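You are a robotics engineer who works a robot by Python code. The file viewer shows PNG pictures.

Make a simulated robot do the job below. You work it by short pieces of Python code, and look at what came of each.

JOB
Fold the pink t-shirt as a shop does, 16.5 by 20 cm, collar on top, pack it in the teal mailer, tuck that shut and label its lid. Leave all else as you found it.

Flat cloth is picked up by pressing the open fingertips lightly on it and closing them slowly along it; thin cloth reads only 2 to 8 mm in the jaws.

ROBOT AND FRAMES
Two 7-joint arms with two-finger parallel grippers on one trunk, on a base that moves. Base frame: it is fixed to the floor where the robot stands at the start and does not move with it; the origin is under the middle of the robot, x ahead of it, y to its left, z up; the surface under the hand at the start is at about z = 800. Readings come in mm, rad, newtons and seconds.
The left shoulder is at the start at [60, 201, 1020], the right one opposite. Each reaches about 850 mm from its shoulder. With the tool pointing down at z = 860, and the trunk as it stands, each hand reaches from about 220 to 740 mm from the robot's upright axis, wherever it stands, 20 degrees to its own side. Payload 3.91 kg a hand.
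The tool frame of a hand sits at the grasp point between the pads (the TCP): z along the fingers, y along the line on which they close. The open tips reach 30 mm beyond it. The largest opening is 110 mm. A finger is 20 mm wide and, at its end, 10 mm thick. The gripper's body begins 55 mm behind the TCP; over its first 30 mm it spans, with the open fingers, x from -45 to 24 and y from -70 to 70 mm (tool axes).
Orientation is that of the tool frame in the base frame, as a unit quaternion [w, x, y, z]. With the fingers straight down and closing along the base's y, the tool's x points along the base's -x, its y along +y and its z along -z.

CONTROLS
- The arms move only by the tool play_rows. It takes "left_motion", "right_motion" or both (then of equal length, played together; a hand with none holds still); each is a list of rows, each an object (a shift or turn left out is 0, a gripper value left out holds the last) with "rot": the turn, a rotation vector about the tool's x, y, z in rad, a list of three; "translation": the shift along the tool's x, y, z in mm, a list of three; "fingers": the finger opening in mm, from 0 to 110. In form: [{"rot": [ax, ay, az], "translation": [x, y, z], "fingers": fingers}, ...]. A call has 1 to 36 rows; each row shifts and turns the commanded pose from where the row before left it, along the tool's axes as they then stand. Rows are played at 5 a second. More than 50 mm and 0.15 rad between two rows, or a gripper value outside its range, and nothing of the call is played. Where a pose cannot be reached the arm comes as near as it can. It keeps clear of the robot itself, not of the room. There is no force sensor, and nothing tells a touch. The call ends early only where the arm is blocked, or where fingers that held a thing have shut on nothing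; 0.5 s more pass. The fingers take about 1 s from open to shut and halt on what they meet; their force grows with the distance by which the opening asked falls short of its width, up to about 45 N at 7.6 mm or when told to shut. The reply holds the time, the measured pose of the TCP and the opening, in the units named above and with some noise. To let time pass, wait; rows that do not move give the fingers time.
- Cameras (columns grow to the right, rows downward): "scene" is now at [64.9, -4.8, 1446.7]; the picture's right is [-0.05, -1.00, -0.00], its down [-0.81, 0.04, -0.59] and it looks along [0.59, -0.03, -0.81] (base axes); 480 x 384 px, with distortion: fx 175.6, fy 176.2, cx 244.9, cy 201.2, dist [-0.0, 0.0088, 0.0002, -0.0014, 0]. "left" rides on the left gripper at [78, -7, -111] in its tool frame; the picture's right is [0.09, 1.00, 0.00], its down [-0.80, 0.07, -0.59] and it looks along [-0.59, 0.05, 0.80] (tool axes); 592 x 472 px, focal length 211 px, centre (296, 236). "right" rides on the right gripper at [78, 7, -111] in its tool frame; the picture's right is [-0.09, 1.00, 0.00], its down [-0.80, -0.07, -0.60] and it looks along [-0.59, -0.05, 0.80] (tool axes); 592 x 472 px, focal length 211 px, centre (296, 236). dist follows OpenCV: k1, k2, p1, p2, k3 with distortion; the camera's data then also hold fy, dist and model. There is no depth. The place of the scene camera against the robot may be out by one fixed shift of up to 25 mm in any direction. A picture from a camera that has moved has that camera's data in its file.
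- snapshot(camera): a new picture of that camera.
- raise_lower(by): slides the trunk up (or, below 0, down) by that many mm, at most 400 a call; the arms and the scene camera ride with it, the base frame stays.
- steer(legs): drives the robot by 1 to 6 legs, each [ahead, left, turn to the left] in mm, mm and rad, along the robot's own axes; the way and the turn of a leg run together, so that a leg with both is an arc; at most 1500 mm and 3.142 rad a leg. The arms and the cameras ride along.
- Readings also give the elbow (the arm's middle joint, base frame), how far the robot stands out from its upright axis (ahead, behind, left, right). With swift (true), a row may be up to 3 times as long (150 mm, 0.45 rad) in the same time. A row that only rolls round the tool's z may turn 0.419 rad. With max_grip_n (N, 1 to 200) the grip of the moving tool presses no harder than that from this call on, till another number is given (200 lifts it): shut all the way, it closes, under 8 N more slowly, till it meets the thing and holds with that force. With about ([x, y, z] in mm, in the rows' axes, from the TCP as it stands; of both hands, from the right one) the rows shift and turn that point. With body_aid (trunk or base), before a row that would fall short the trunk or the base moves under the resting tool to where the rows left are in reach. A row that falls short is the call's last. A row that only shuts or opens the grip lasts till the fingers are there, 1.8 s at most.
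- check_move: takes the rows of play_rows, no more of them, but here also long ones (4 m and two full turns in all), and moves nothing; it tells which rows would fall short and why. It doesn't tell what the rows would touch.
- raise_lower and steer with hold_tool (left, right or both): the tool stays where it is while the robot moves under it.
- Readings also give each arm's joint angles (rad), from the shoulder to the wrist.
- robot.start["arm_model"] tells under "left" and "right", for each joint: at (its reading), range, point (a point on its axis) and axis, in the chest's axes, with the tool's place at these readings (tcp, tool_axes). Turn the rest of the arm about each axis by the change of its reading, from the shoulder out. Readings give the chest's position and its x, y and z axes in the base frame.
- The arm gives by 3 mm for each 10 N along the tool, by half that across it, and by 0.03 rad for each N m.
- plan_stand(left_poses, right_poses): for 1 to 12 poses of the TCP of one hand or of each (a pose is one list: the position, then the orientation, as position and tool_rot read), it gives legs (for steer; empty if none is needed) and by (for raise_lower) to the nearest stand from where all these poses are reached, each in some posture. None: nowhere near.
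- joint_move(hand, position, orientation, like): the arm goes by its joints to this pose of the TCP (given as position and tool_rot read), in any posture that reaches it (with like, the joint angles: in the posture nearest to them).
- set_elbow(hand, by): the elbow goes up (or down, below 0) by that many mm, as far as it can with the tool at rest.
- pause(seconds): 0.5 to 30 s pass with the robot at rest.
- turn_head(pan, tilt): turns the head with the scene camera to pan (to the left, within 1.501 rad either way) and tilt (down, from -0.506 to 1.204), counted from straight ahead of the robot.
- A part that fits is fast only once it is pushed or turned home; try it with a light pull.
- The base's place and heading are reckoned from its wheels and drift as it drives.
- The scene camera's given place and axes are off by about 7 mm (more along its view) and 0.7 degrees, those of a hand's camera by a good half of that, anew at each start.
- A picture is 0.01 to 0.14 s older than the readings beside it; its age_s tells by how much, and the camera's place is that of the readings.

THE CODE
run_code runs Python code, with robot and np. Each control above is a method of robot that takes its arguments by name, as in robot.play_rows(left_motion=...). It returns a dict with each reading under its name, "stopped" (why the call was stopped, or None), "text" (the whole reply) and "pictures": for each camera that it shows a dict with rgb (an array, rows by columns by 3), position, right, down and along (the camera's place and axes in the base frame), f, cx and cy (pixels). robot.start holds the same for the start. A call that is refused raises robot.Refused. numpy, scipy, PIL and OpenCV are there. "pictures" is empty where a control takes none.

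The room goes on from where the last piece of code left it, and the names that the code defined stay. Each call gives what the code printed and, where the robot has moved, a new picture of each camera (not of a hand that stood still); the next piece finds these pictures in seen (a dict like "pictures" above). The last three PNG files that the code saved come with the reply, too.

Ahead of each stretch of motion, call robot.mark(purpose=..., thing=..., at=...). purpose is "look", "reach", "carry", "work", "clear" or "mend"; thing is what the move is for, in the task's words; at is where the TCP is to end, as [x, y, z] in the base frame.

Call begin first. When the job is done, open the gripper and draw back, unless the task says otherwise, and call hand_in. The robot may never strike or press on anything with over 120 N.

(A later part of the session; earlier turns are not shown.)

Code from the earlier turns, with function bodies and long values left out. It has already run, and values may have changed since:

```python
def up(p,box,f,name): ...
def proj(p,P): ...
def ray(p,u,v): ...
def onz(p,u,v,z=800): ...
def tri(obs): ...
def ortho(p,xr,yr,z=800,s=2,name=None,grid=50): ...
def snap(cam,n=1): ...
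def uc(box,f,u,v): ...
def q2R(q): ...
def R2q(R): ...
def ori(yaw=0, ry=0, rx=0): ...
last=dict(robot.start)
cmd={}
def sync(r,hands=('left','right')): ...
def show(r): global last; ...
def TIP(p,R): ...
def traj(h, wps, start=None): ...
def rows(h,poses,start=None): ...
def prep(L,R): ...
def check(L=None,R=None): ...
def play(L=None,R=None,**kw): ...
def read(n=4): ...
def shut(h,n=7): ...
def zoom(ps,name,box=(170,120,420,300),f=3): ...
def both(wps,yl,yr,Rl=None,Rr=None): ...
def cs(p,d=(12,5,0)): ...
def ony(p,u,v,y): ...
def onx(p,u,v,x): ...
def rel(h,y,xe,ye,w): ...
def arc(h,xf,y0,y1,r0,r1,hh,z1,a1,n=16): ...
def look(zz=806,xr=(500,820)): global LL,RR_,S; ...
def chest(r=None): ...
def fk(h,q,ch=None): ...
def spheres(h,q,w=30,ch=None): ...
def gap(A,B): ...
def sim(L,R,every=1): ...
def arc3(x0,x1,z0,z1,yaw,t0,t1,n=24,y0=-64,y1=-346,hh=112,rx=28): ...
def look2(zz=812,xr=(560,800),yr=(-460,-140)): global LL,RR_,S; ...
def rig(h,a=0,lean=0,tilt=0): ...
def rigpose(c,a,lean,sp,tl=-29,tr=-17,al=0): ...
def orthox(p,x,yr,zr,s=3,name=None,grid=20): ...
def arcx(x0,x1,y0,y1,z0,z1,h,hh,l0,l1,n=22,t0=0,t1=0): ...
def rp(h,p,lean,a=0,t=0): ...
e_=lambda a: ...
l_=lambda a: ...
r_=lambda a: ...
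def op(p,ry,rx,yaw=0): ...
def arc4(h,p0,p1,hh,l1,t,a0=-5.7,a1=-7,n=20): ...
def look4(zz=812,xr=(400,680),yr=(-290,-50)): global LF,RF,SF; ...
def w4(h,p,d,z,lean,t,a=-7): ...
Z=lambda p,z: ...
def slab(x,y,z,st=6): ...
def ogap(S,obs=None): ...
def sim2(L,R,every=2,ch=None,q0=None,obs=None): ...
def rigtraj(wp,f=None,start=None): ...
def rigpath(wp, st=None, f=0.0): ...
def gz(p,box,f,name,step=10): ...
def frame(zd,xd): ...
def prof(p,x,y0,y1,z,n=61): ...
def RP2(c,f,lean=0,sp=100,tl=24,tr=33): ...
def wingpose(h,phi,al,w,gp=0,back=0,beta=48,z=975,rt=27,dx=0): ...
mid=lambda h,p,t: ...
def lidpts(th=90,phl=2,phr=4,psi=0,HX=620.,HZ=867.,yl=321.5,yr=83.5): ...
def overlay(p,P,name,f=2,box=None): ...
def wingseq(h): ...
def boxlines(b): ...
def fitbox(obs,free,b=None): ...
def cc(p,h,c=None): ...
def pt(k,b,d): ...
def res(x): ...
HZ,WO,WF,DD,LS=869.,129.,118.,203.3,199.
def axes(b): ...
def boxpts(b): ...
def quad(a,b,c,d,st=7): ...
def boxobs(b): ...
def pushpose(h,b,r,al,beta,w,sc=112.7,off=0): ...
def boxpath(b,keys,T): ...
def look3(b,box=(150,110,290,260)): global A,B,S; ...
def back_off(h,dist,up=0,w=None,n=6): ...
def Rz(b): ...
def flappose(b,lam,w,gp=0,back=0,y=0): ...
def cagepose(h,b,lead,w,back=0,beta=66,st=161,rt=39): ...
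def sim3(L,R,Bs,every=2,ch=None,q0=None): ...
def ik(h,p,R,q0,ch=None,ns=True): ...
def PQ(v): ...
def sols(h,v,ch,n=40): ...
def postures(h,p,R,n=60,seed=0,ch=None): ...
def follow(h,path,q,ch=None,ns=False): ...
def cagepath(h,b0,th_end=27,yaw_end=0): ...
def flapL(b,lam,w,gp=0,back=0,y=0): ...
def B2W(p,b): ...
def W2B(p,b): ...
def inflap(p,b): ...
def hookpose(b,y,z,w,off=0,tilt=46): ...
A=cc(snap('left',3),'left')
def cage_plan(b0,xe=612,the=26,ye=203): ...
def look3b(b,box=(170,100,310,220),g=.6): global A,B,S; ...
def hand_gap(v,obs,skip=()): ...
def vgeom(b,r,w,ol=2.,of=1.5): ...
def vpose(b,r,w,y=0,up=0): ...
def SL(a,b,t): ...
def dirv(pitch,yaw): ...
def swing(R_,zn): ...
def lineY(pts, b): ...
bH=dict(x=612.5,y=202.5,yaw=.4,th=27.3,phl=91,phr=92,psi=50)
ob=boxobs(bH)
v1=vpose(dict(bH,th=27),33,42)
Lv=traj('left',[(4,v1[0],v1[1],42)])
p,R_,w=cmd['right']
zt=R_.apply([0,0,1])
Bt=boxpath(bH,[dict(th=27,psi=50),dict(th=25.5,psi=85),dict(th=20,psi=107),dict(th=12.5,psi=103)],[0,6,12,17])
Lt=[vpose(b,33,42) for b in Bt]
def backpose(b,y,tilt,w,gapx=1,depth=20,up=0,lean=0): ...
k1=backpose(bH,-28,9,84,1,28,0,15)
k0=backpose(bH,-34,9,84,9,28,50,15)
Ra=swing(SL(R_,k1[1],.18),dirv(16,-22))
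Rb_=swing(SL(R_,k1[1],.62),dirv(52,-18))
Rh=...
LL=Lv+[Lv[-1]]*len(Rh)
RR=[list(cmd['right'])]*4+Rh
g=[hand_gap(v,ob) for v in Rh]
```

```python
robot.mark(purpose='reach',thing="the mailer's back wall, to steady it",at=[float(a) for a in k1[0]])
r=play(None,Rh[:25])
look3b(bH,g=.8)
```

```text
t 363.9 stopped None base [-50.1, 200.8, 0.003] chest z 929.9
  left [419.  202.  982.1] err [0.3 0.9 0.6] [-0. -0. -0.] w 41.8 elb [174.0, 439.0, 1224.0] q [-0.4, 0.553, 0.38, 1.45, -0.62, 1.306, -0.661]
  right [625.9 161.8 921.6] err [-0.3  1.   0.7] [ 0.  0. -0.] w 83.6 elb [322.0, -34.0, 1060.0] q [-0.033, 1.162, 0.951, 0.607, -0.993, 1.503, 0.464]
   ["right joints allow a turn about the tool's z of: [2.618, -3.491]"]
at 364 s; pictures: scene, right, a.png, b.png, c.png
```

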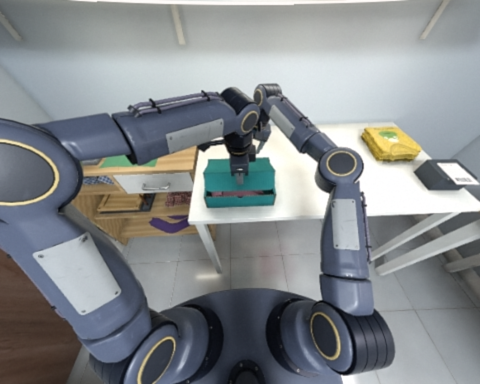

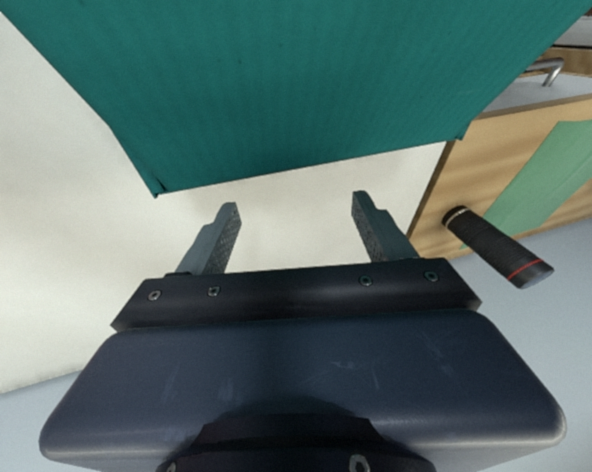

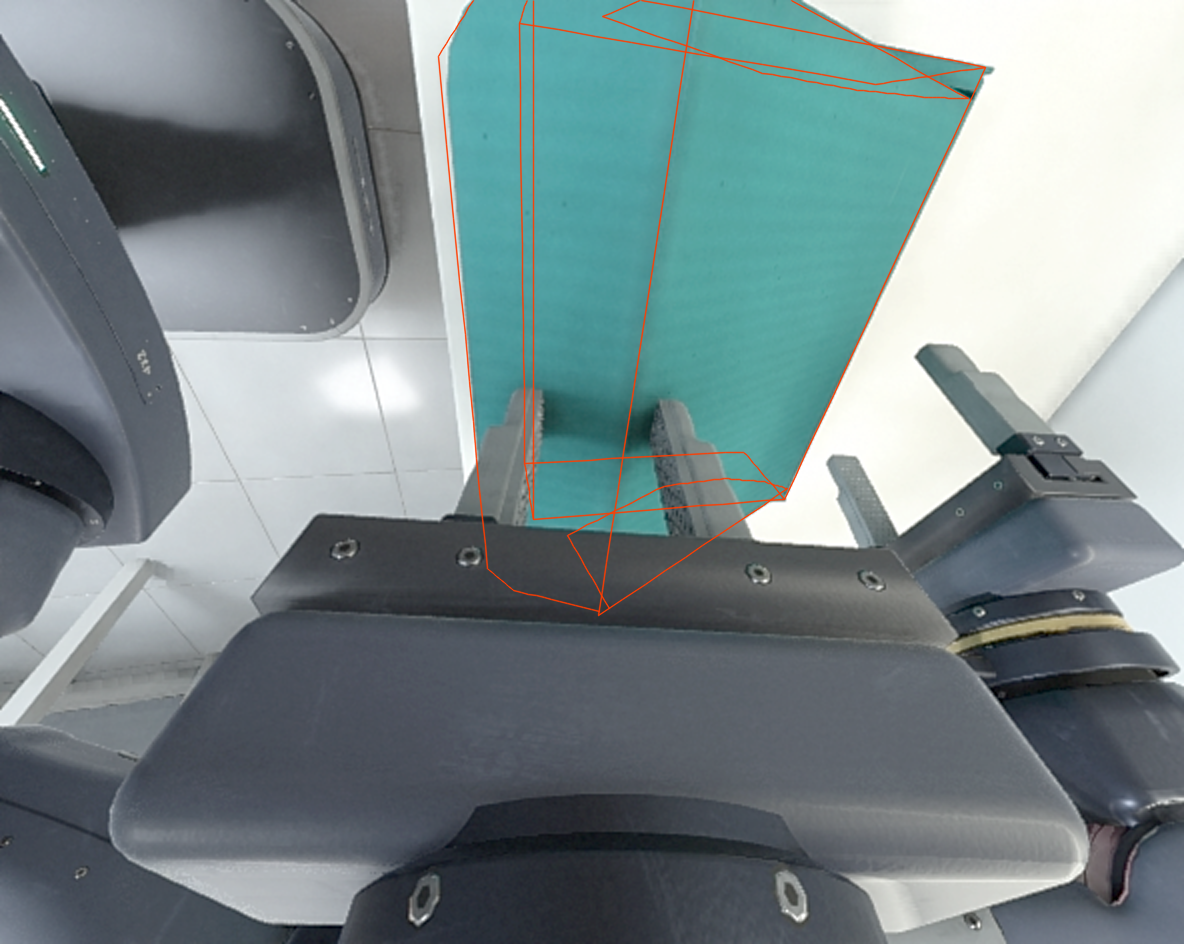

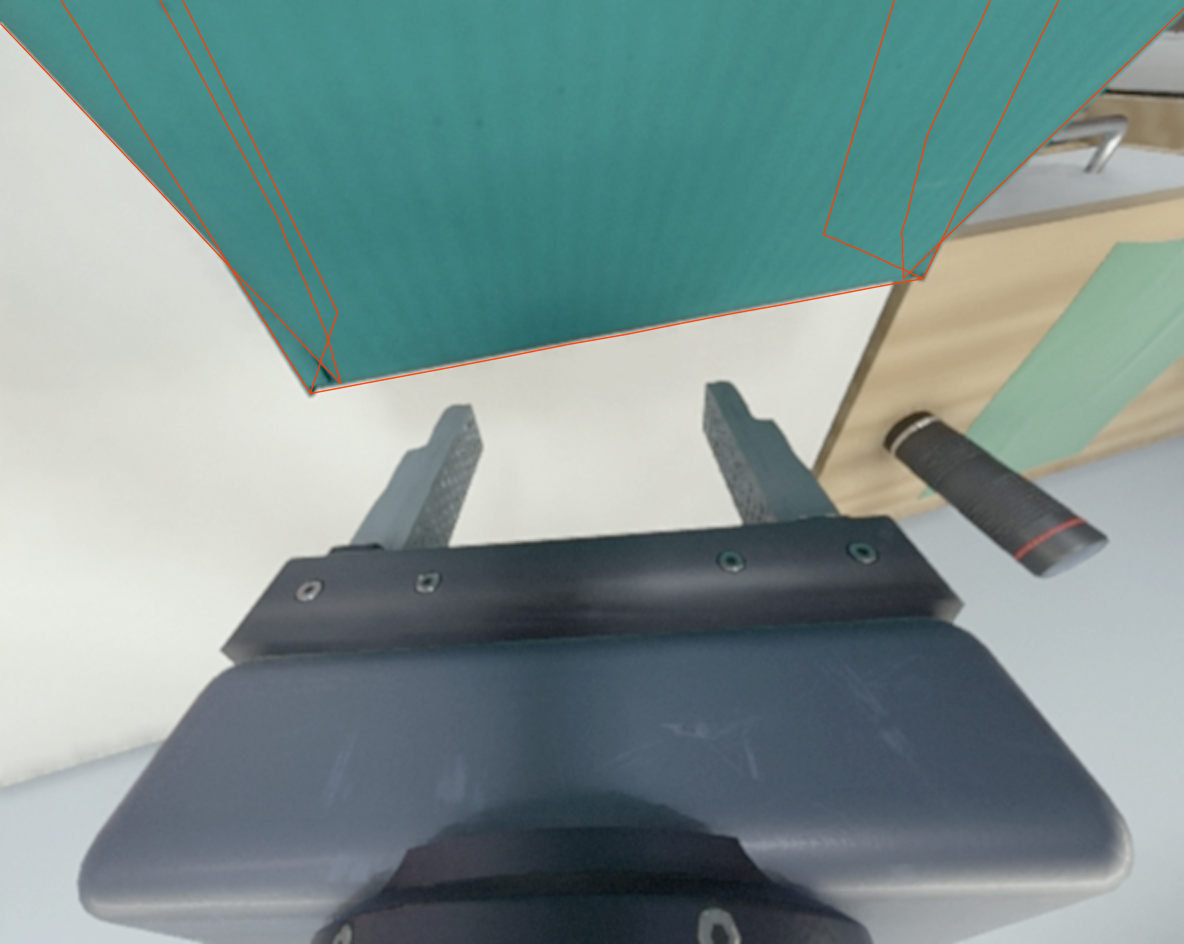

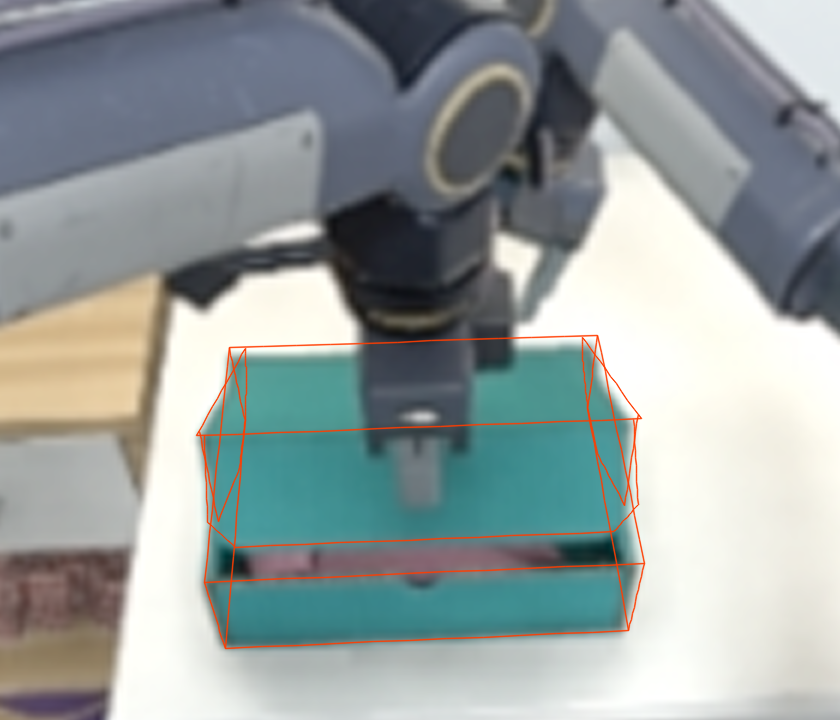

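```python
k1=backpose(bH,-28,9,84,-1.2,28,0,15); kk=backpose(bH,-29,9,84,3,28,12,15)
Rk=traj('right',[(3,kk[0],kk[1],84),(2,k1[0],k1[1],84)])
Bt=boxpath(bH,[dict(th=27,psi=50),dict(th=25.5,psi=85),dict(th=20.5,psi=106)],[0,6,12])
Lt=[vpose(b,33,42) for b in Bt]
r=check([list(cmd['left'])]*5+Lt,Rk)
if 'every row' in r['text']:
    r=play(None,Rk)
    robot.mark(purpose='work',thing="tuck the mailer's front flap",at=[float(a) for a in Lt[-1][0]])
    r=play(Lt,None)
    look3b(Bt[-1],g=.8)
```

```text
left 17 rows; max step 3.9 0.08
right 17 rows; max step 15.5 0.0
every row is in reach
t 365.5 stopped None base [-50.1, 200.8, 0.003] chest z 929.3
  left [419. 202. 982.] err [0.3 0.9 0.5] [-0. -0. -0.] w 41.7 elb [174.0, 439.0, 1223.0] q [-0.4, 0.553, 0.38, 1.449, -0.62, 1.307, -0.663]
  right [623.4 167.6 871.7] err [-0.4  0.8  0.2] [ 0.  0. -0.] w 83.6 elb [327.0, -49.0, 1040.0] q [0.035, 1.203, 0.965, 0.738, -1.033, 1.396, 0.52]
   ["right joints allow a turn about the tool's z of: [2.618, -3.491]"]
t 368.1 stopped None base [-50.1, 200.8, 0.003] chest z 929.3
  left [421.5 201.7 943.2] err [-1.2  0.5  0.7] [ 0. -0. -0.] w 42.2 elb [144.0, 439.0, 1238.0] q [-0.506, 0.468, 0.264, 1.805, -1.023, 0.904, -0.269]
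  right [624.3 167.1 872.4] err [0.5 0.3 0.9] [0. 0. 0.] w 83.6 elb [327.0, -49.0, 1040.0] q [0.033, 1.204, 0.965, 0.731, -1.033, 1.398, 0.52]
   ["left joints allow a turn about the tool's z of: [2.793, -4.887]"]
at 368 s; pictures: scene, right, left, a.png, b.png, c.png
```

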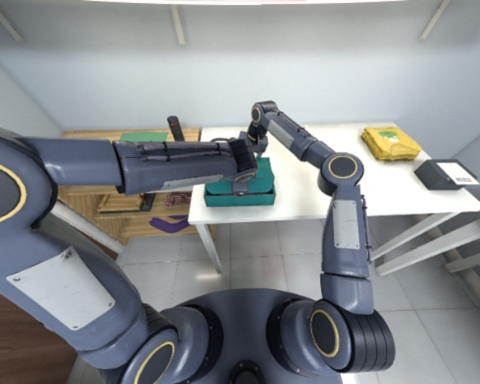

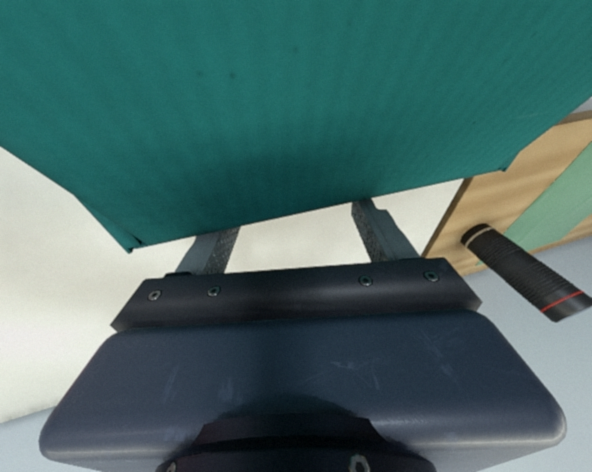

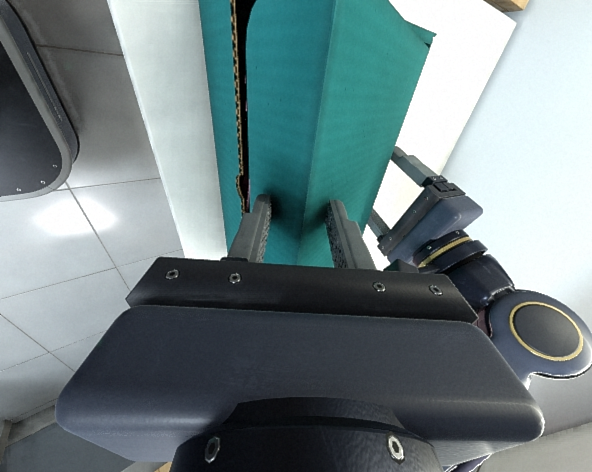

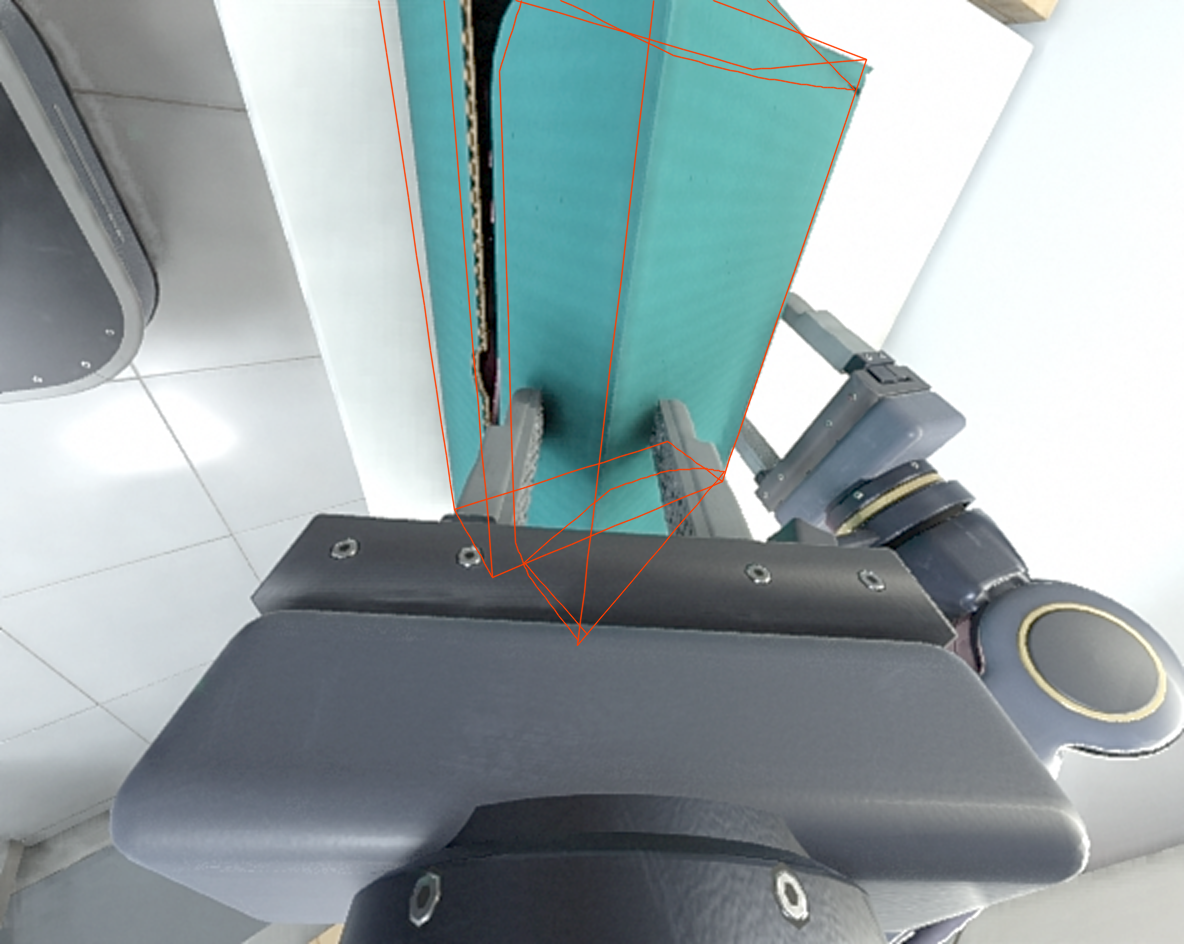

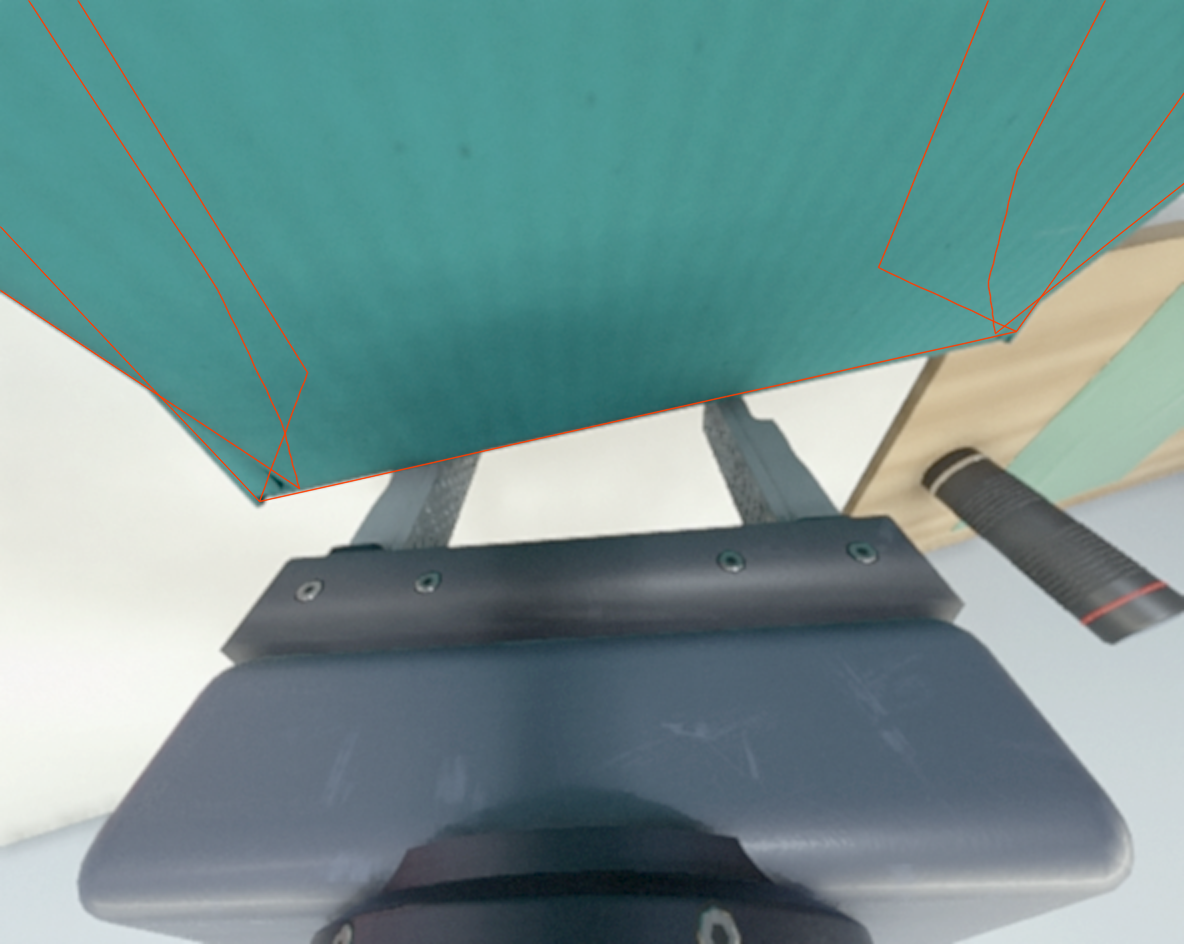

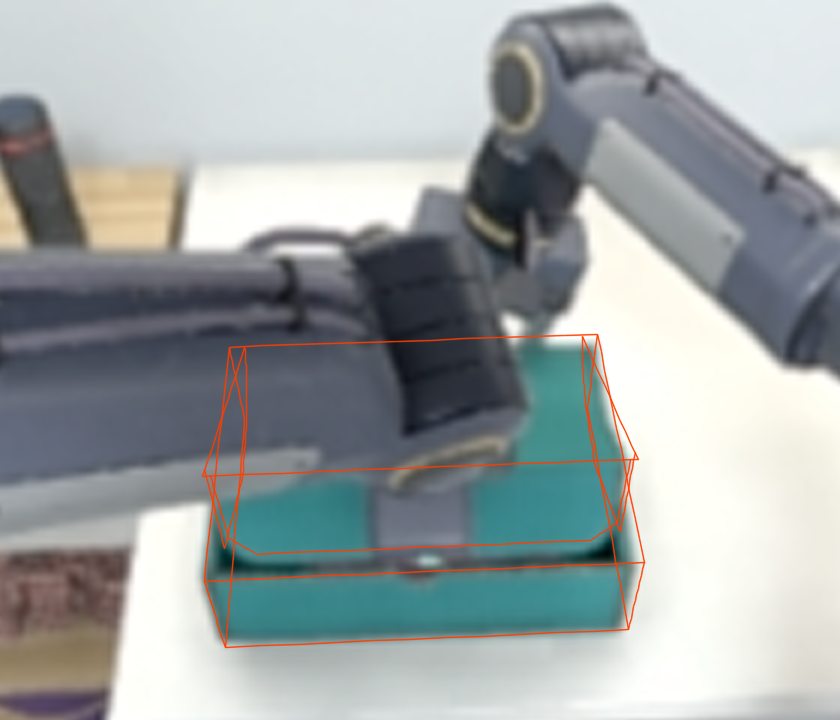

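```python
gz(A,(180,0,460,260),4,'a.png',10)
```

```text
at 368 s; pictures: a.png
```

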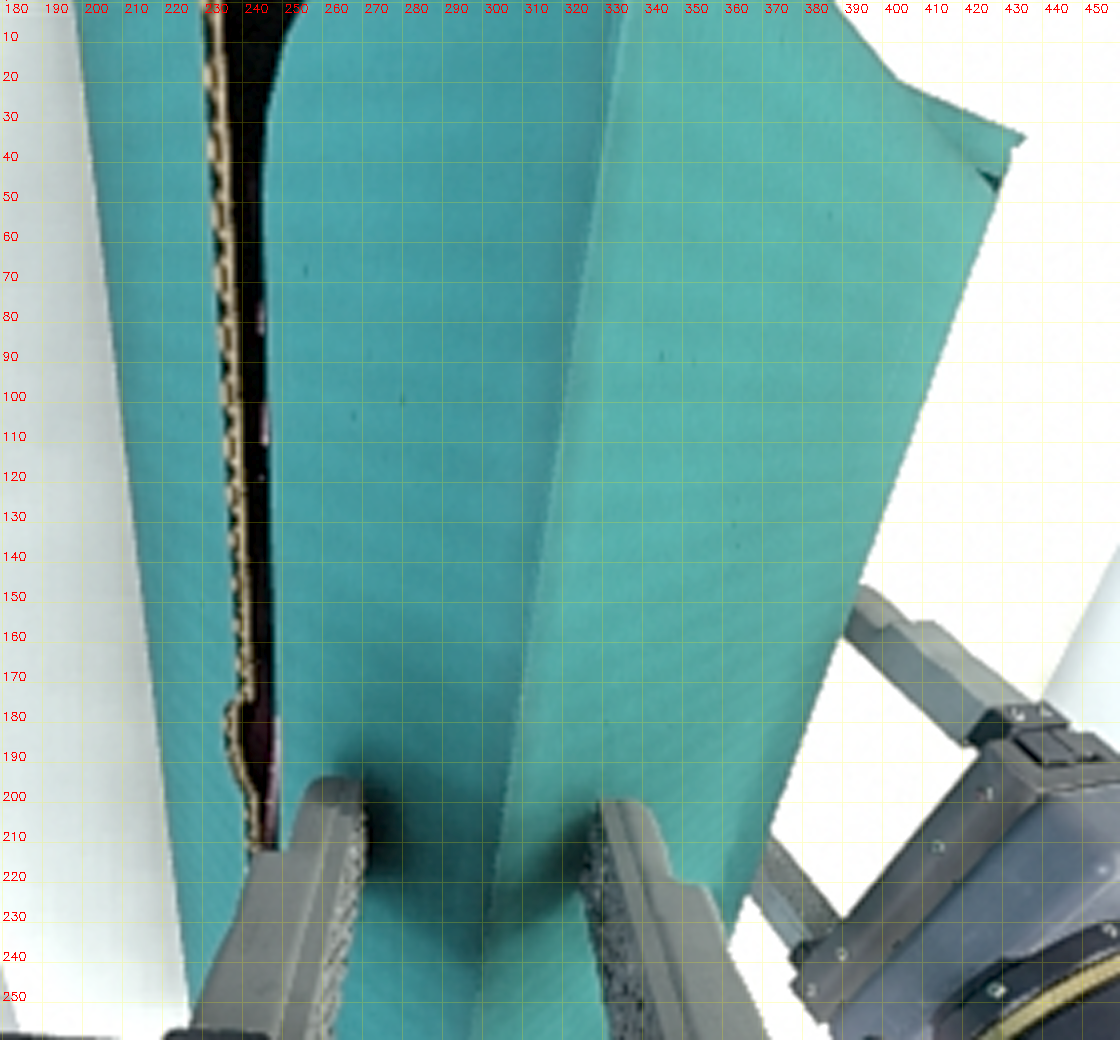

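```python
for u,v in[(235.5,10),(240,100),(243,170)]: print('wall inner top',W2B(onz(A,u,v,869),bH).round(1))
for u,v in[(231,10),(235.5,100),(239,170)]: print('wall outer top',W2B(onz(A,u,v,869),bH).round(1))
for u,v in[(199,10),(212,120),(226,250)]: print('wall bottom',W2B(onz(A,u,v,801),bH).round(1))
for u,v in[(429,47),(394,146),(361,237)]: print('hinge',W2B(onz(A,u,v,869.5),bH).round(1))
for z in(938,941,944): print('fold',z,[W2B(onz(A,u,v,z),bH).round(1) for u,v in[(336,10),(320,100),(306,200)]])
for z in(874,877,880): print('tip',z,[W2B(onz(A,u,v,z),bH).round(1) for u,v in[(245,50),(246.5,120),(249,190)]])
p,R_,w=cmd['left']; pm=np.array(last['left_position'])
for sg in(-1,1): print(W2B(pm+R_.apply([0,sg*21,30]),bH).round(1))
```

```text
wall inner top [-195.7  108.2    0. ]
wall inner top [-196.3   65.1    0. ]
wall inner top [-197.4   16.4    0. ]
wall outer top [-198.3  107.8    0. ]
wall outer top [-199.5   65.     0. ]
wall outer top [-200.7   16.9    0. ]
wall bottom [-197.5  114.7  -68. ]
wall bottom [-198.8   41.6  -68. ]
wall bottom [-203.5 -119.8  -68. ]
hinge [  4.5 116.6   0.5]
hinge [ 3.1 22.5  0.5]
hinge [  -1.4 -120.6    0.5]
fold 938 [array([-180.3,  103.9,   69. ]), array([-182.5,   73. ,   69. ]), array([-183.3,   19. ,   69. ])]
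fold 941 [array([-182.8,  103.2,   72. ]), array([-185. ,   73.2,   72. ]), array([-185.7,   20.9,   72. ])]
fold 944 [array([-185.4,  102.4,   75. ]), array([-187.4,   73.5,   75. ]), array([-188.2,   22.9,   75. ])]
tip 874 [array([-193.2,   91.3,    5. ]), array([-194.3,   53.7,    5. ]), array([-195.1,    0.5,    5. ])]
tip 877 [array([-194.4,   91.1,    8. ]), array([-195.6,   54.3,    8. ]), array([-196.3,    2. ,    8. ])]
tip 880 [array([-195.7,   90.9,   11. ]), array([-196.8,   54.8,   11. ]), array([-197.5,    3.5,   11. ])]
[-191.7    0.5   37.6]
[-156.8    0.5   61. ]
at 368 s; pictures: none, as the robot has not moved
```

```python
bI=dict(bH,x=bH['x']+2.5,yaw=-.9)
Bt2=boxpath(bI,[dict(th=20.5,psi=104),dict(th=20.2,psi=108),dict(th=17,psi=107)],[0,2,5])
Lt2=[vpose(b,33,42,y=-3) for b in Bt2]
print(Lt2[0][0]-cmd['left'][0])
r=play(Lt2,None)
look3b(Bt2[-1],g=.8); gz(A,(180,0,460,260),4,'b.png',10)
```

```text
[ 2.9  1.3 -0.3]
t 369.5 stopped None base [-50.1, 200.7, 0.003] chest z 929.3
  left [420.2 202.8 930.9] err [-1.7  0.3  0.1] [ 0. -0.  0.] w 42.0 elb [141.0, 437.0, 1239.0] q [-0.525, 0.464, 0.232, 1.878, -1.136, 0.829, -0.171]
  right [624.6 167.  872.3] err [0.8 0.2 0.8] [ 0. -0.  0.] w 83.6 elb [327.0, -49.0, 1040.0] q [0.033, 1.204, 0.963, 0.731, -1.033, 1.396, 0.524]
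   ["left joints allow a turn about the tool's z of: [2.793, -4.363]"]
at 370 s; pictures: scene, left, a.png, c.png, b.png
```

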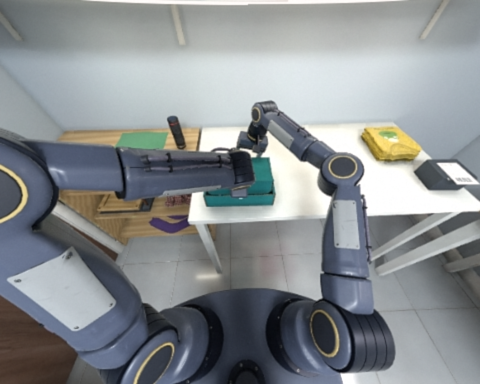

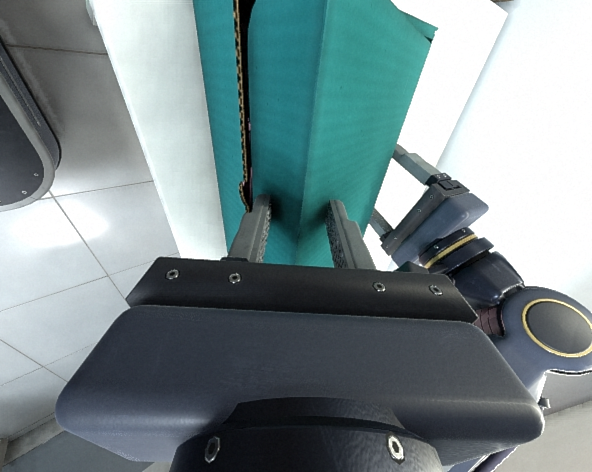

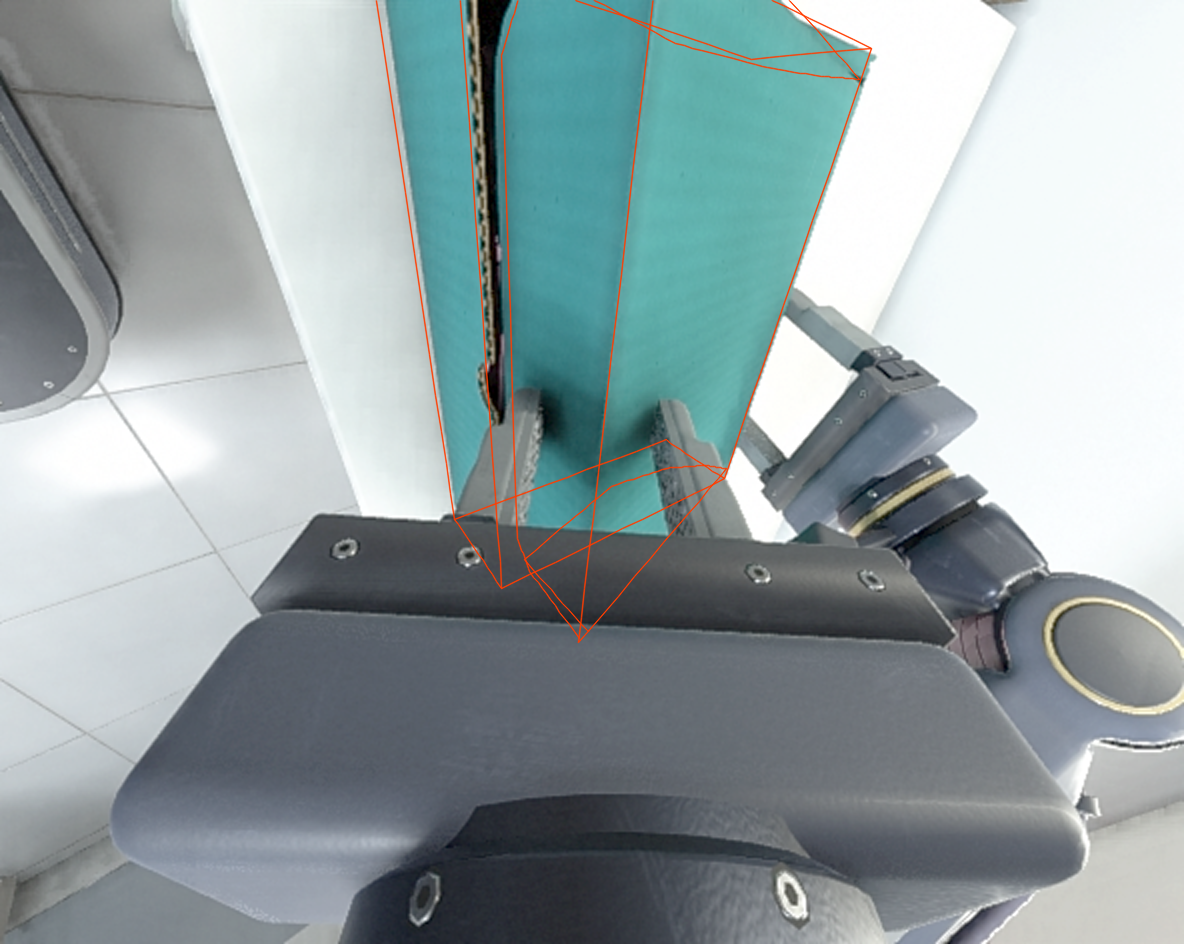

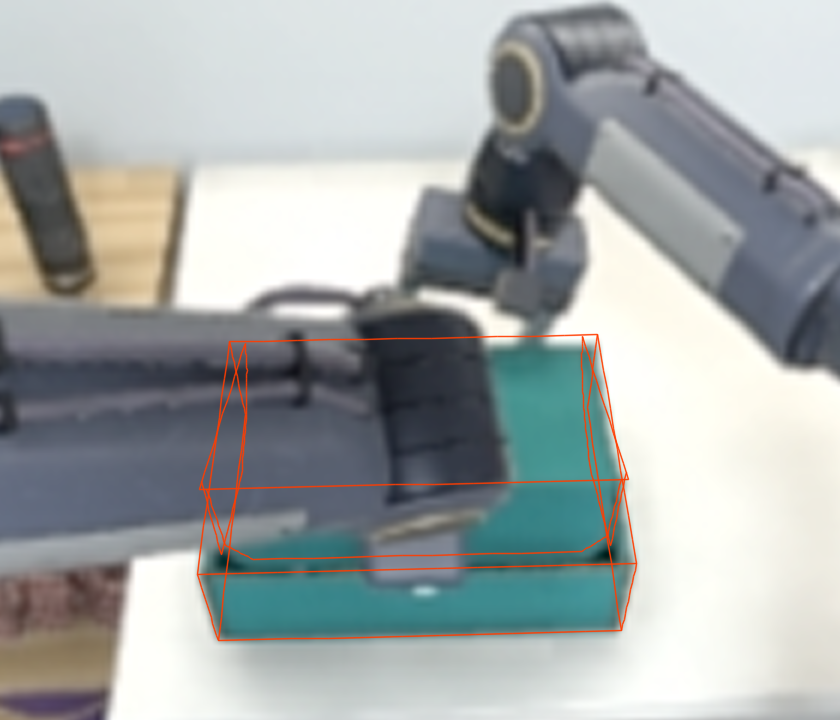

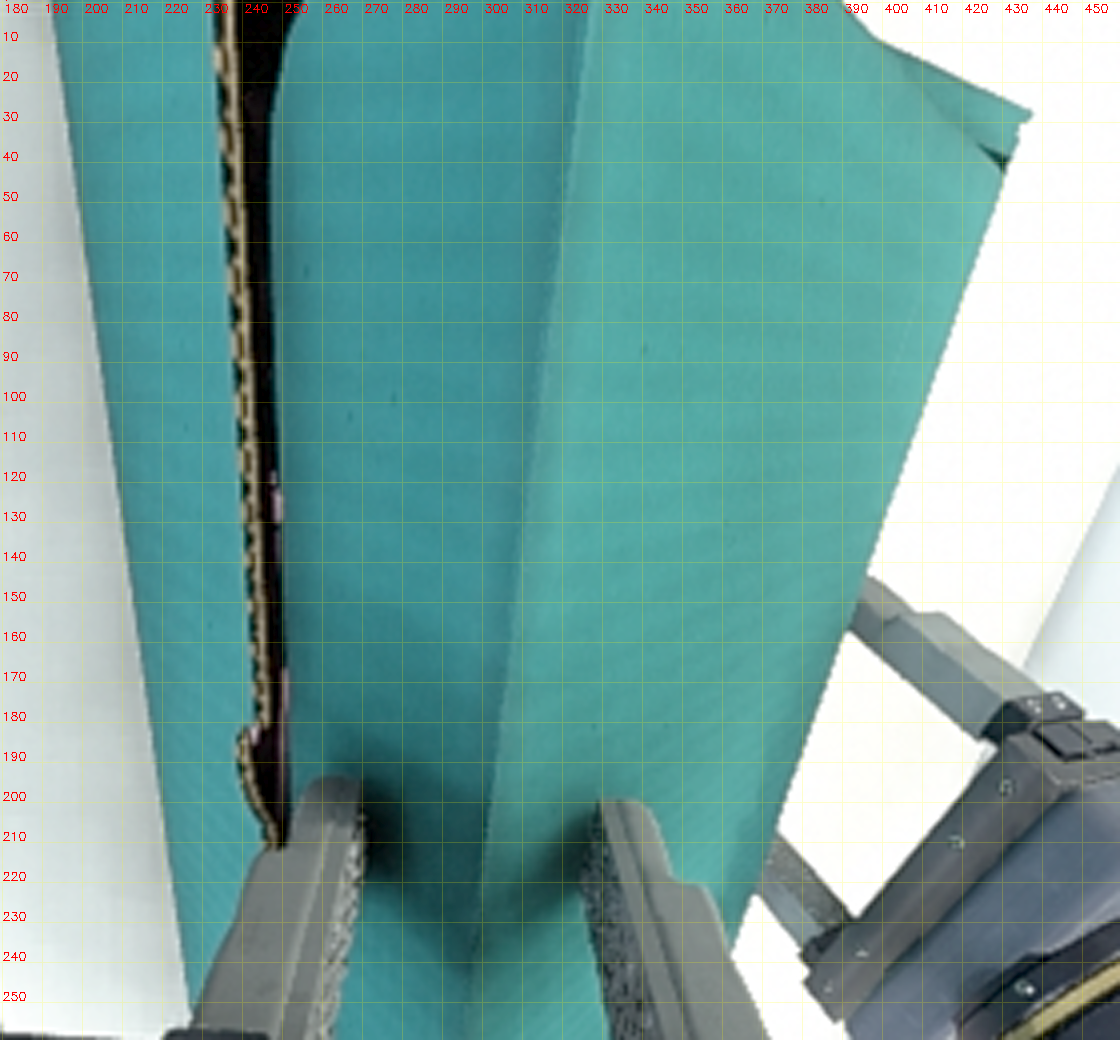

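```python
def upose(b,a,beta,w,y=-3,ol=2.):
    s,n,Y=axes(b); U=s*(LS-a)-n*ol; be=np.radians(beta); zt=np.array([np.cos(be),0,-np.sin(be)]); e=np.array([np.sin(be),0,np.cos(be)])
    R_=frame(Rz(b).apply(zt),Rz(b).apply([0,1,0])); return [TIP(B2W(U-e*w/2+[0,y,0],b),R_),R_,w]
Bt3=boxpath(bI,[dict(th=17,psi=107),dict(th=13.2,psi=104)],[0,3])
Lt3=[vpose(b,33,42,y=-3) for b in Bt3]
a0=vgeom(Bt3[-1],33,42)[2]; be0=np.degrees(np.arcsin(-Lt3[-1][1].apply([0,0,1])[2])); print(a0,be0)
Bt4=boxpath(bI,[dict(th=13.2,psi=104,a=a0,be=be0,w=42),dict(th=12.6,psi=97,a=a0,be=74,w=42),dict(th=10.5,psi=96,a=34,be=82,w=58),dict(th=1.5,psi=91,a=32,be=88,w=58)],[0,4,7,13])
Lt4=[upose(b,b['a'],b['be'],b['w']) for b in Bt4]
for i,v in enumerate(Lt4): v[2]=42 if i<3 else 58
r=check(Lt3+Lt4,None)
for b,v in zip(Bt3+Bt4,Lt3+Lt4): print(round(b['th'],1),v[0].round(1),hand_gap(v,boxobs(b),('lid','flap'))['finger'],hand_gap([v[0],v[1],42],boxobs(b),('lid','flap'))['finger'])
q=sim3(Lt3+Lt4,[list(cmd['right'])]*16,Bt3+Bt4,3)
```

```text
30.649213223396547 48.251682425183205
left 16 rows; max step 5.6 0.142
every row is in reach
15.7 [419.8 202.6 926.5] (14.5, 'f-', 'front') (14.5, 'f-', 'front')
14.5 [417.8 202.6 922.2] (9.9, 'f-', 'front') (9.9, 'f-', 'front')
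13.2 [415.9 202.6 917.8] (5.4, 'f-', 'front') (5.4, 'f-', 'front')
13.2 [417.4 202.6 922.6] (11.9, 'f-', 'front') (11.9, 'f-', 'front')
13.0 [419.3 202.6 926.4] (18.1, 'f-', 'front') (18.1, 'f-', 'front')
12.8 [421.1 202.5 929.1] (23.0, 'f-', 'front') (23.0, 'f-', 'front')
12.6 [422.7 202.5 930.7] (26.3, 'f-', 'front') (26.3, 'f-', 'front')
12.1 [422.6 202.5 930.4] (28.0, 'f-', 'front') (27.6, 'f-', 'front')
11.4 [421.1 202.5 928.6] (28.7, 'f-', 'front') (27.2, 'f-', 'front')
10.5 [420.2 202.6 926.7] (28.8, 'f-', 'front') (26.3, 'f-', 'front')
9.5 [420.3 202.6 924.7] (28.1, 'f-', 'front') (25.1, 'f-', 'front')
8.3 [420.4 202.6 922. ] (27.0, 'f-', 'front') (23.3, 'f-', 'front')
6.8 [420.2 202.6 918.6] (25.6, 'f-', 'front') (21.1, 'f-', 'front')
5.2 [419.8 202.6 914.6] (24.0, 'f-', 'front') (18.5, 'f-', 'front')
3.5 [419.1 202.6 909.8] (22.6, 'f-', 'front') (16.0, 'f-', 'front')
1.5 [418.1 202.6 904.3] (22.0, 'f-', 'front') (14.3, 'f-', 'front')
0 (74, 'finger', 'cam') L (60, 'body', 'lid') (3, 'flap') R (37, 'body', 'lid') (-2, 'back') e 0.0 0.0 [ 1.9 -1.2  0.8 -0.1] [ 0.7 -1.   1.4  0.5] top 1115
3 (78, 'body', 'cam') L (64, 'body', 'lid') (4, 'lid') R (38, 'body', 'lid') (-2, 'back') e 0.0 0.0 [ 1.9 -1.2  1.  -0.2] [ 0.7 -1.   1.4  0.5] top 1115
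6 (52, 'body', 'cam') L (72, 'body', 'lid') (8, 'lid') R (38, 'body', 'lid') (-2, 'back') e 0.0 0.0 [ 1.6 -0.9  1.2 -0.5] [ 0.7 -1.   1.4  0.5] top 1115
9 (41, 'body', 'cam') L (76, 'body', 'lid') (4, 'lid') R (38, 'body', 'lid') (-2, 'back') e 0.0 0.0 [ 1.5 -0.9  1.4 -0.5] [ 0.7 -1.   1.4  0.5] top 1115
12 (33, 'body', 'cam') L (81, 'body', 'flap') (4, 'lid') R (39, 'body', 'lid') (-2, 'back') e 0.0 0.0 [ 1.5 -0.9  1.4 -0.5] [ 0.7 -1.   1.4  0.5] top 1115
15 (29, 'body', 'cam') L (85, 'body', 'lid') (3, 'lid') R (40, 'body', 'lid') (-2, 'back') e 0.0 0.0 [ 1.5 -0.9  1.4 -0.5] [ 0.7 -1.   1.4  0.5] top 1115
at 370 s; pictures: scene
```

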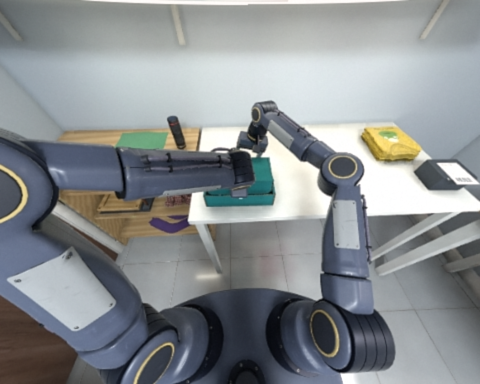

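```python
Bt4=boxpath(bI,[dict(th=13.2,psi=104,a=a0,be=be0),dict(th=12.3,psi=97,a=29,be=74),dict(th=2,psi=91,a=26,be=84)],[0,4,11])
Lt4=[upose(b,b['a'],b['be'],42) for b in Bt4]
print([hand_gap(v,boxobs(b),('lid','flap'))['finger'][0] for b,v in zip(Bt4,Lt4)])
robot.mark(purpose='work',thing="tuck the flap in and press the mailer's lid shut",at=[float(a) for a in Lt4[-1][0]])
r=play(Lt3+Lt4,None)
look3b(Bt4[-1],g=.8)
```

```text
[12.1, 18.8, 23.7, 26.3, 26.9, 26.2, 24.3, 21.5, 18.1, 14.5, 11.9]
t 372.6 stopped None base [-50.1, 200.8, 0.003] chest z 929.3
  left [418.8 203.8 904.9] err [0.7 1.2 0.2] [-0. -0.  0.] w 41.8 elb [203.0, 433.0, 1205.0] q [-0.34, 0.651, 0.356, 1.536, -0.609, 1.187, -0.681]
  right [623.7 167.9 872. ] err [-0.1  1.1  0.5] [ 0.  0. -0.] w 83.6 elb [327.0, -49.0, 1040.0] q [0.033, 1.203, 0.965, 0.737, -1.033, 1.396, 0.52]
   ["left joints allow a turn about the tool's z of: [2.618, -4.887]"]
at 373 s; pictures: scene, left, a.png, b.png, c.png
```

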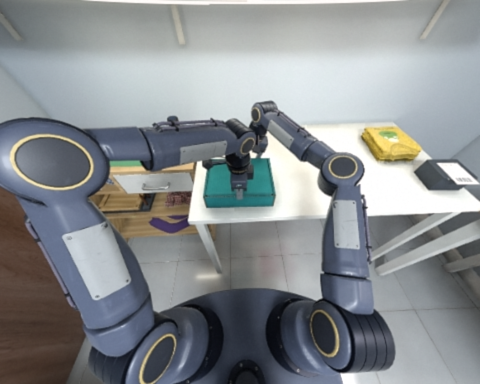

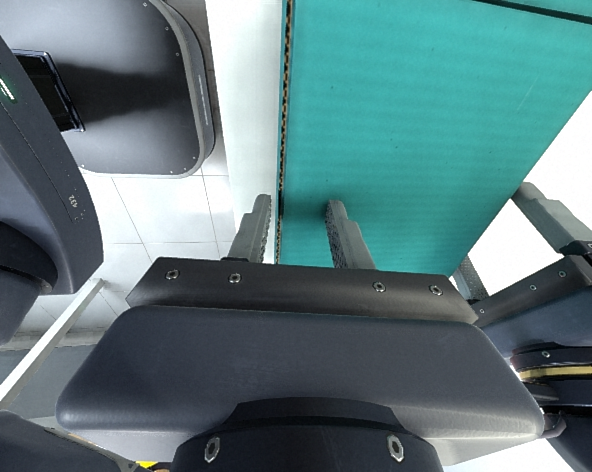

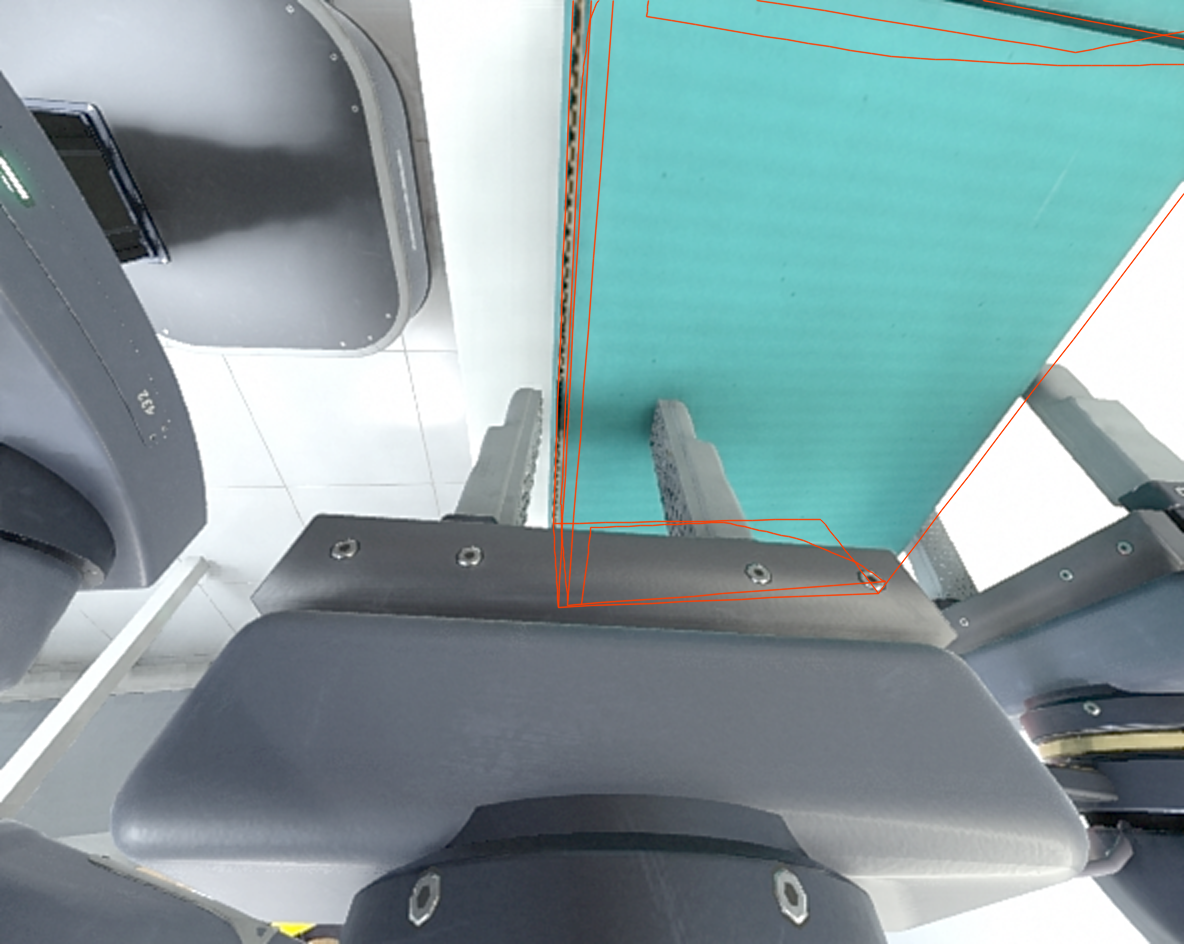

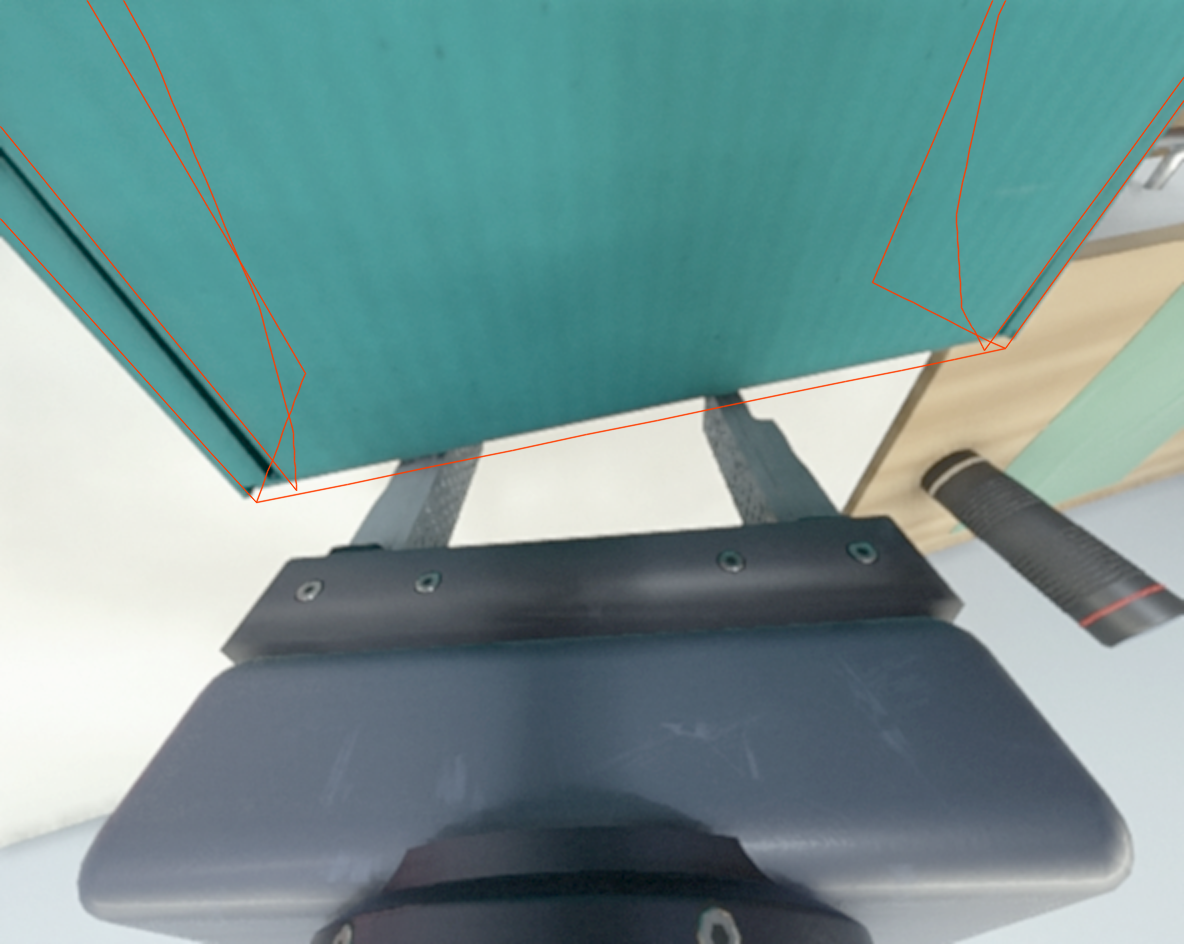

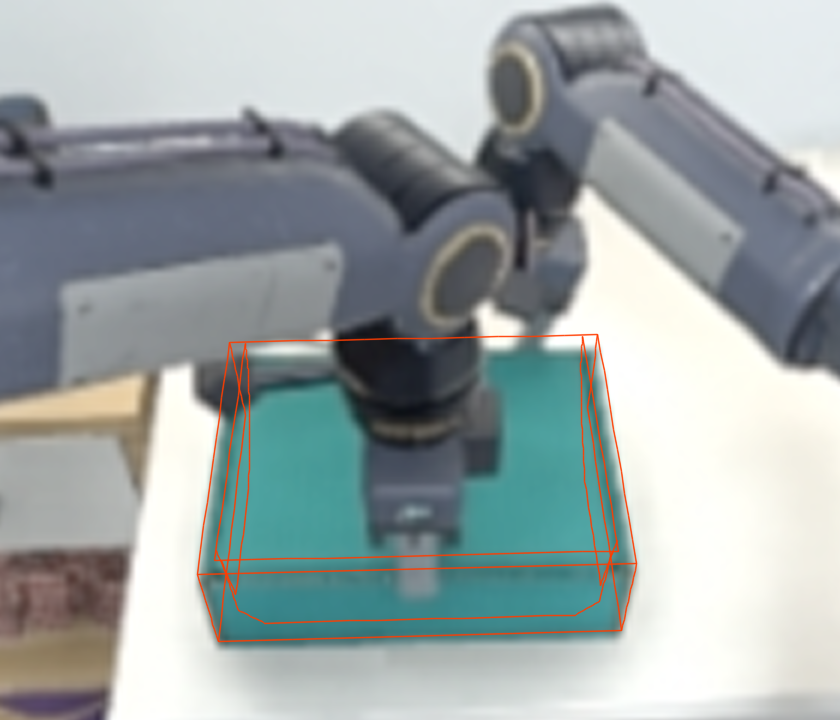

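```python
p,R_,w=cmd['left']
Lp=traj('left',[(3,p+[-.3,0,-7],R_,42)])
robot.mark(purpose='work',thing="press the mailer's lid home",at=[float(a) for a in Lp[-1][0]])
r=play(Lp,None)
bJ=dict(bI,x=612.5,th=0,psi=90,phl=90,phr=90)
A=cc(snap('left',3),'left'); B=cc(snap('right',3),'right')
gz(A,(240,0,592,290),3,'a.png',20); gz(B,(0,40,592,300),2,'b.png',20)
```

```text
t 373.7 stopped None base [-50.1, 200.8, 0.003] chest z 929.3
  left [418.6 203.7 899.1] err [0.8 1.1 1.4] [-0. -0.  0.] w 41.7 elb [205.0, 432.0, 1204.0] q [-0.339, 0.658, 0.353, 1.545, -0.614, 1.171, -0.674]
  right [623.7 167.8 872. ] err [-0.1  1.   0.5] [ 0.  0. -0.] w 83.6 elb [327.0, -49.0, 1040.0] q [0.033, 1.204, 0.965, 0.735, -1.033, 1.396, 0.52]
   ["left joints allow a turn about the tool's z of: [2.618, -4.887]"]
at 374 s; pictures: scene, left, a.png, b.png
```

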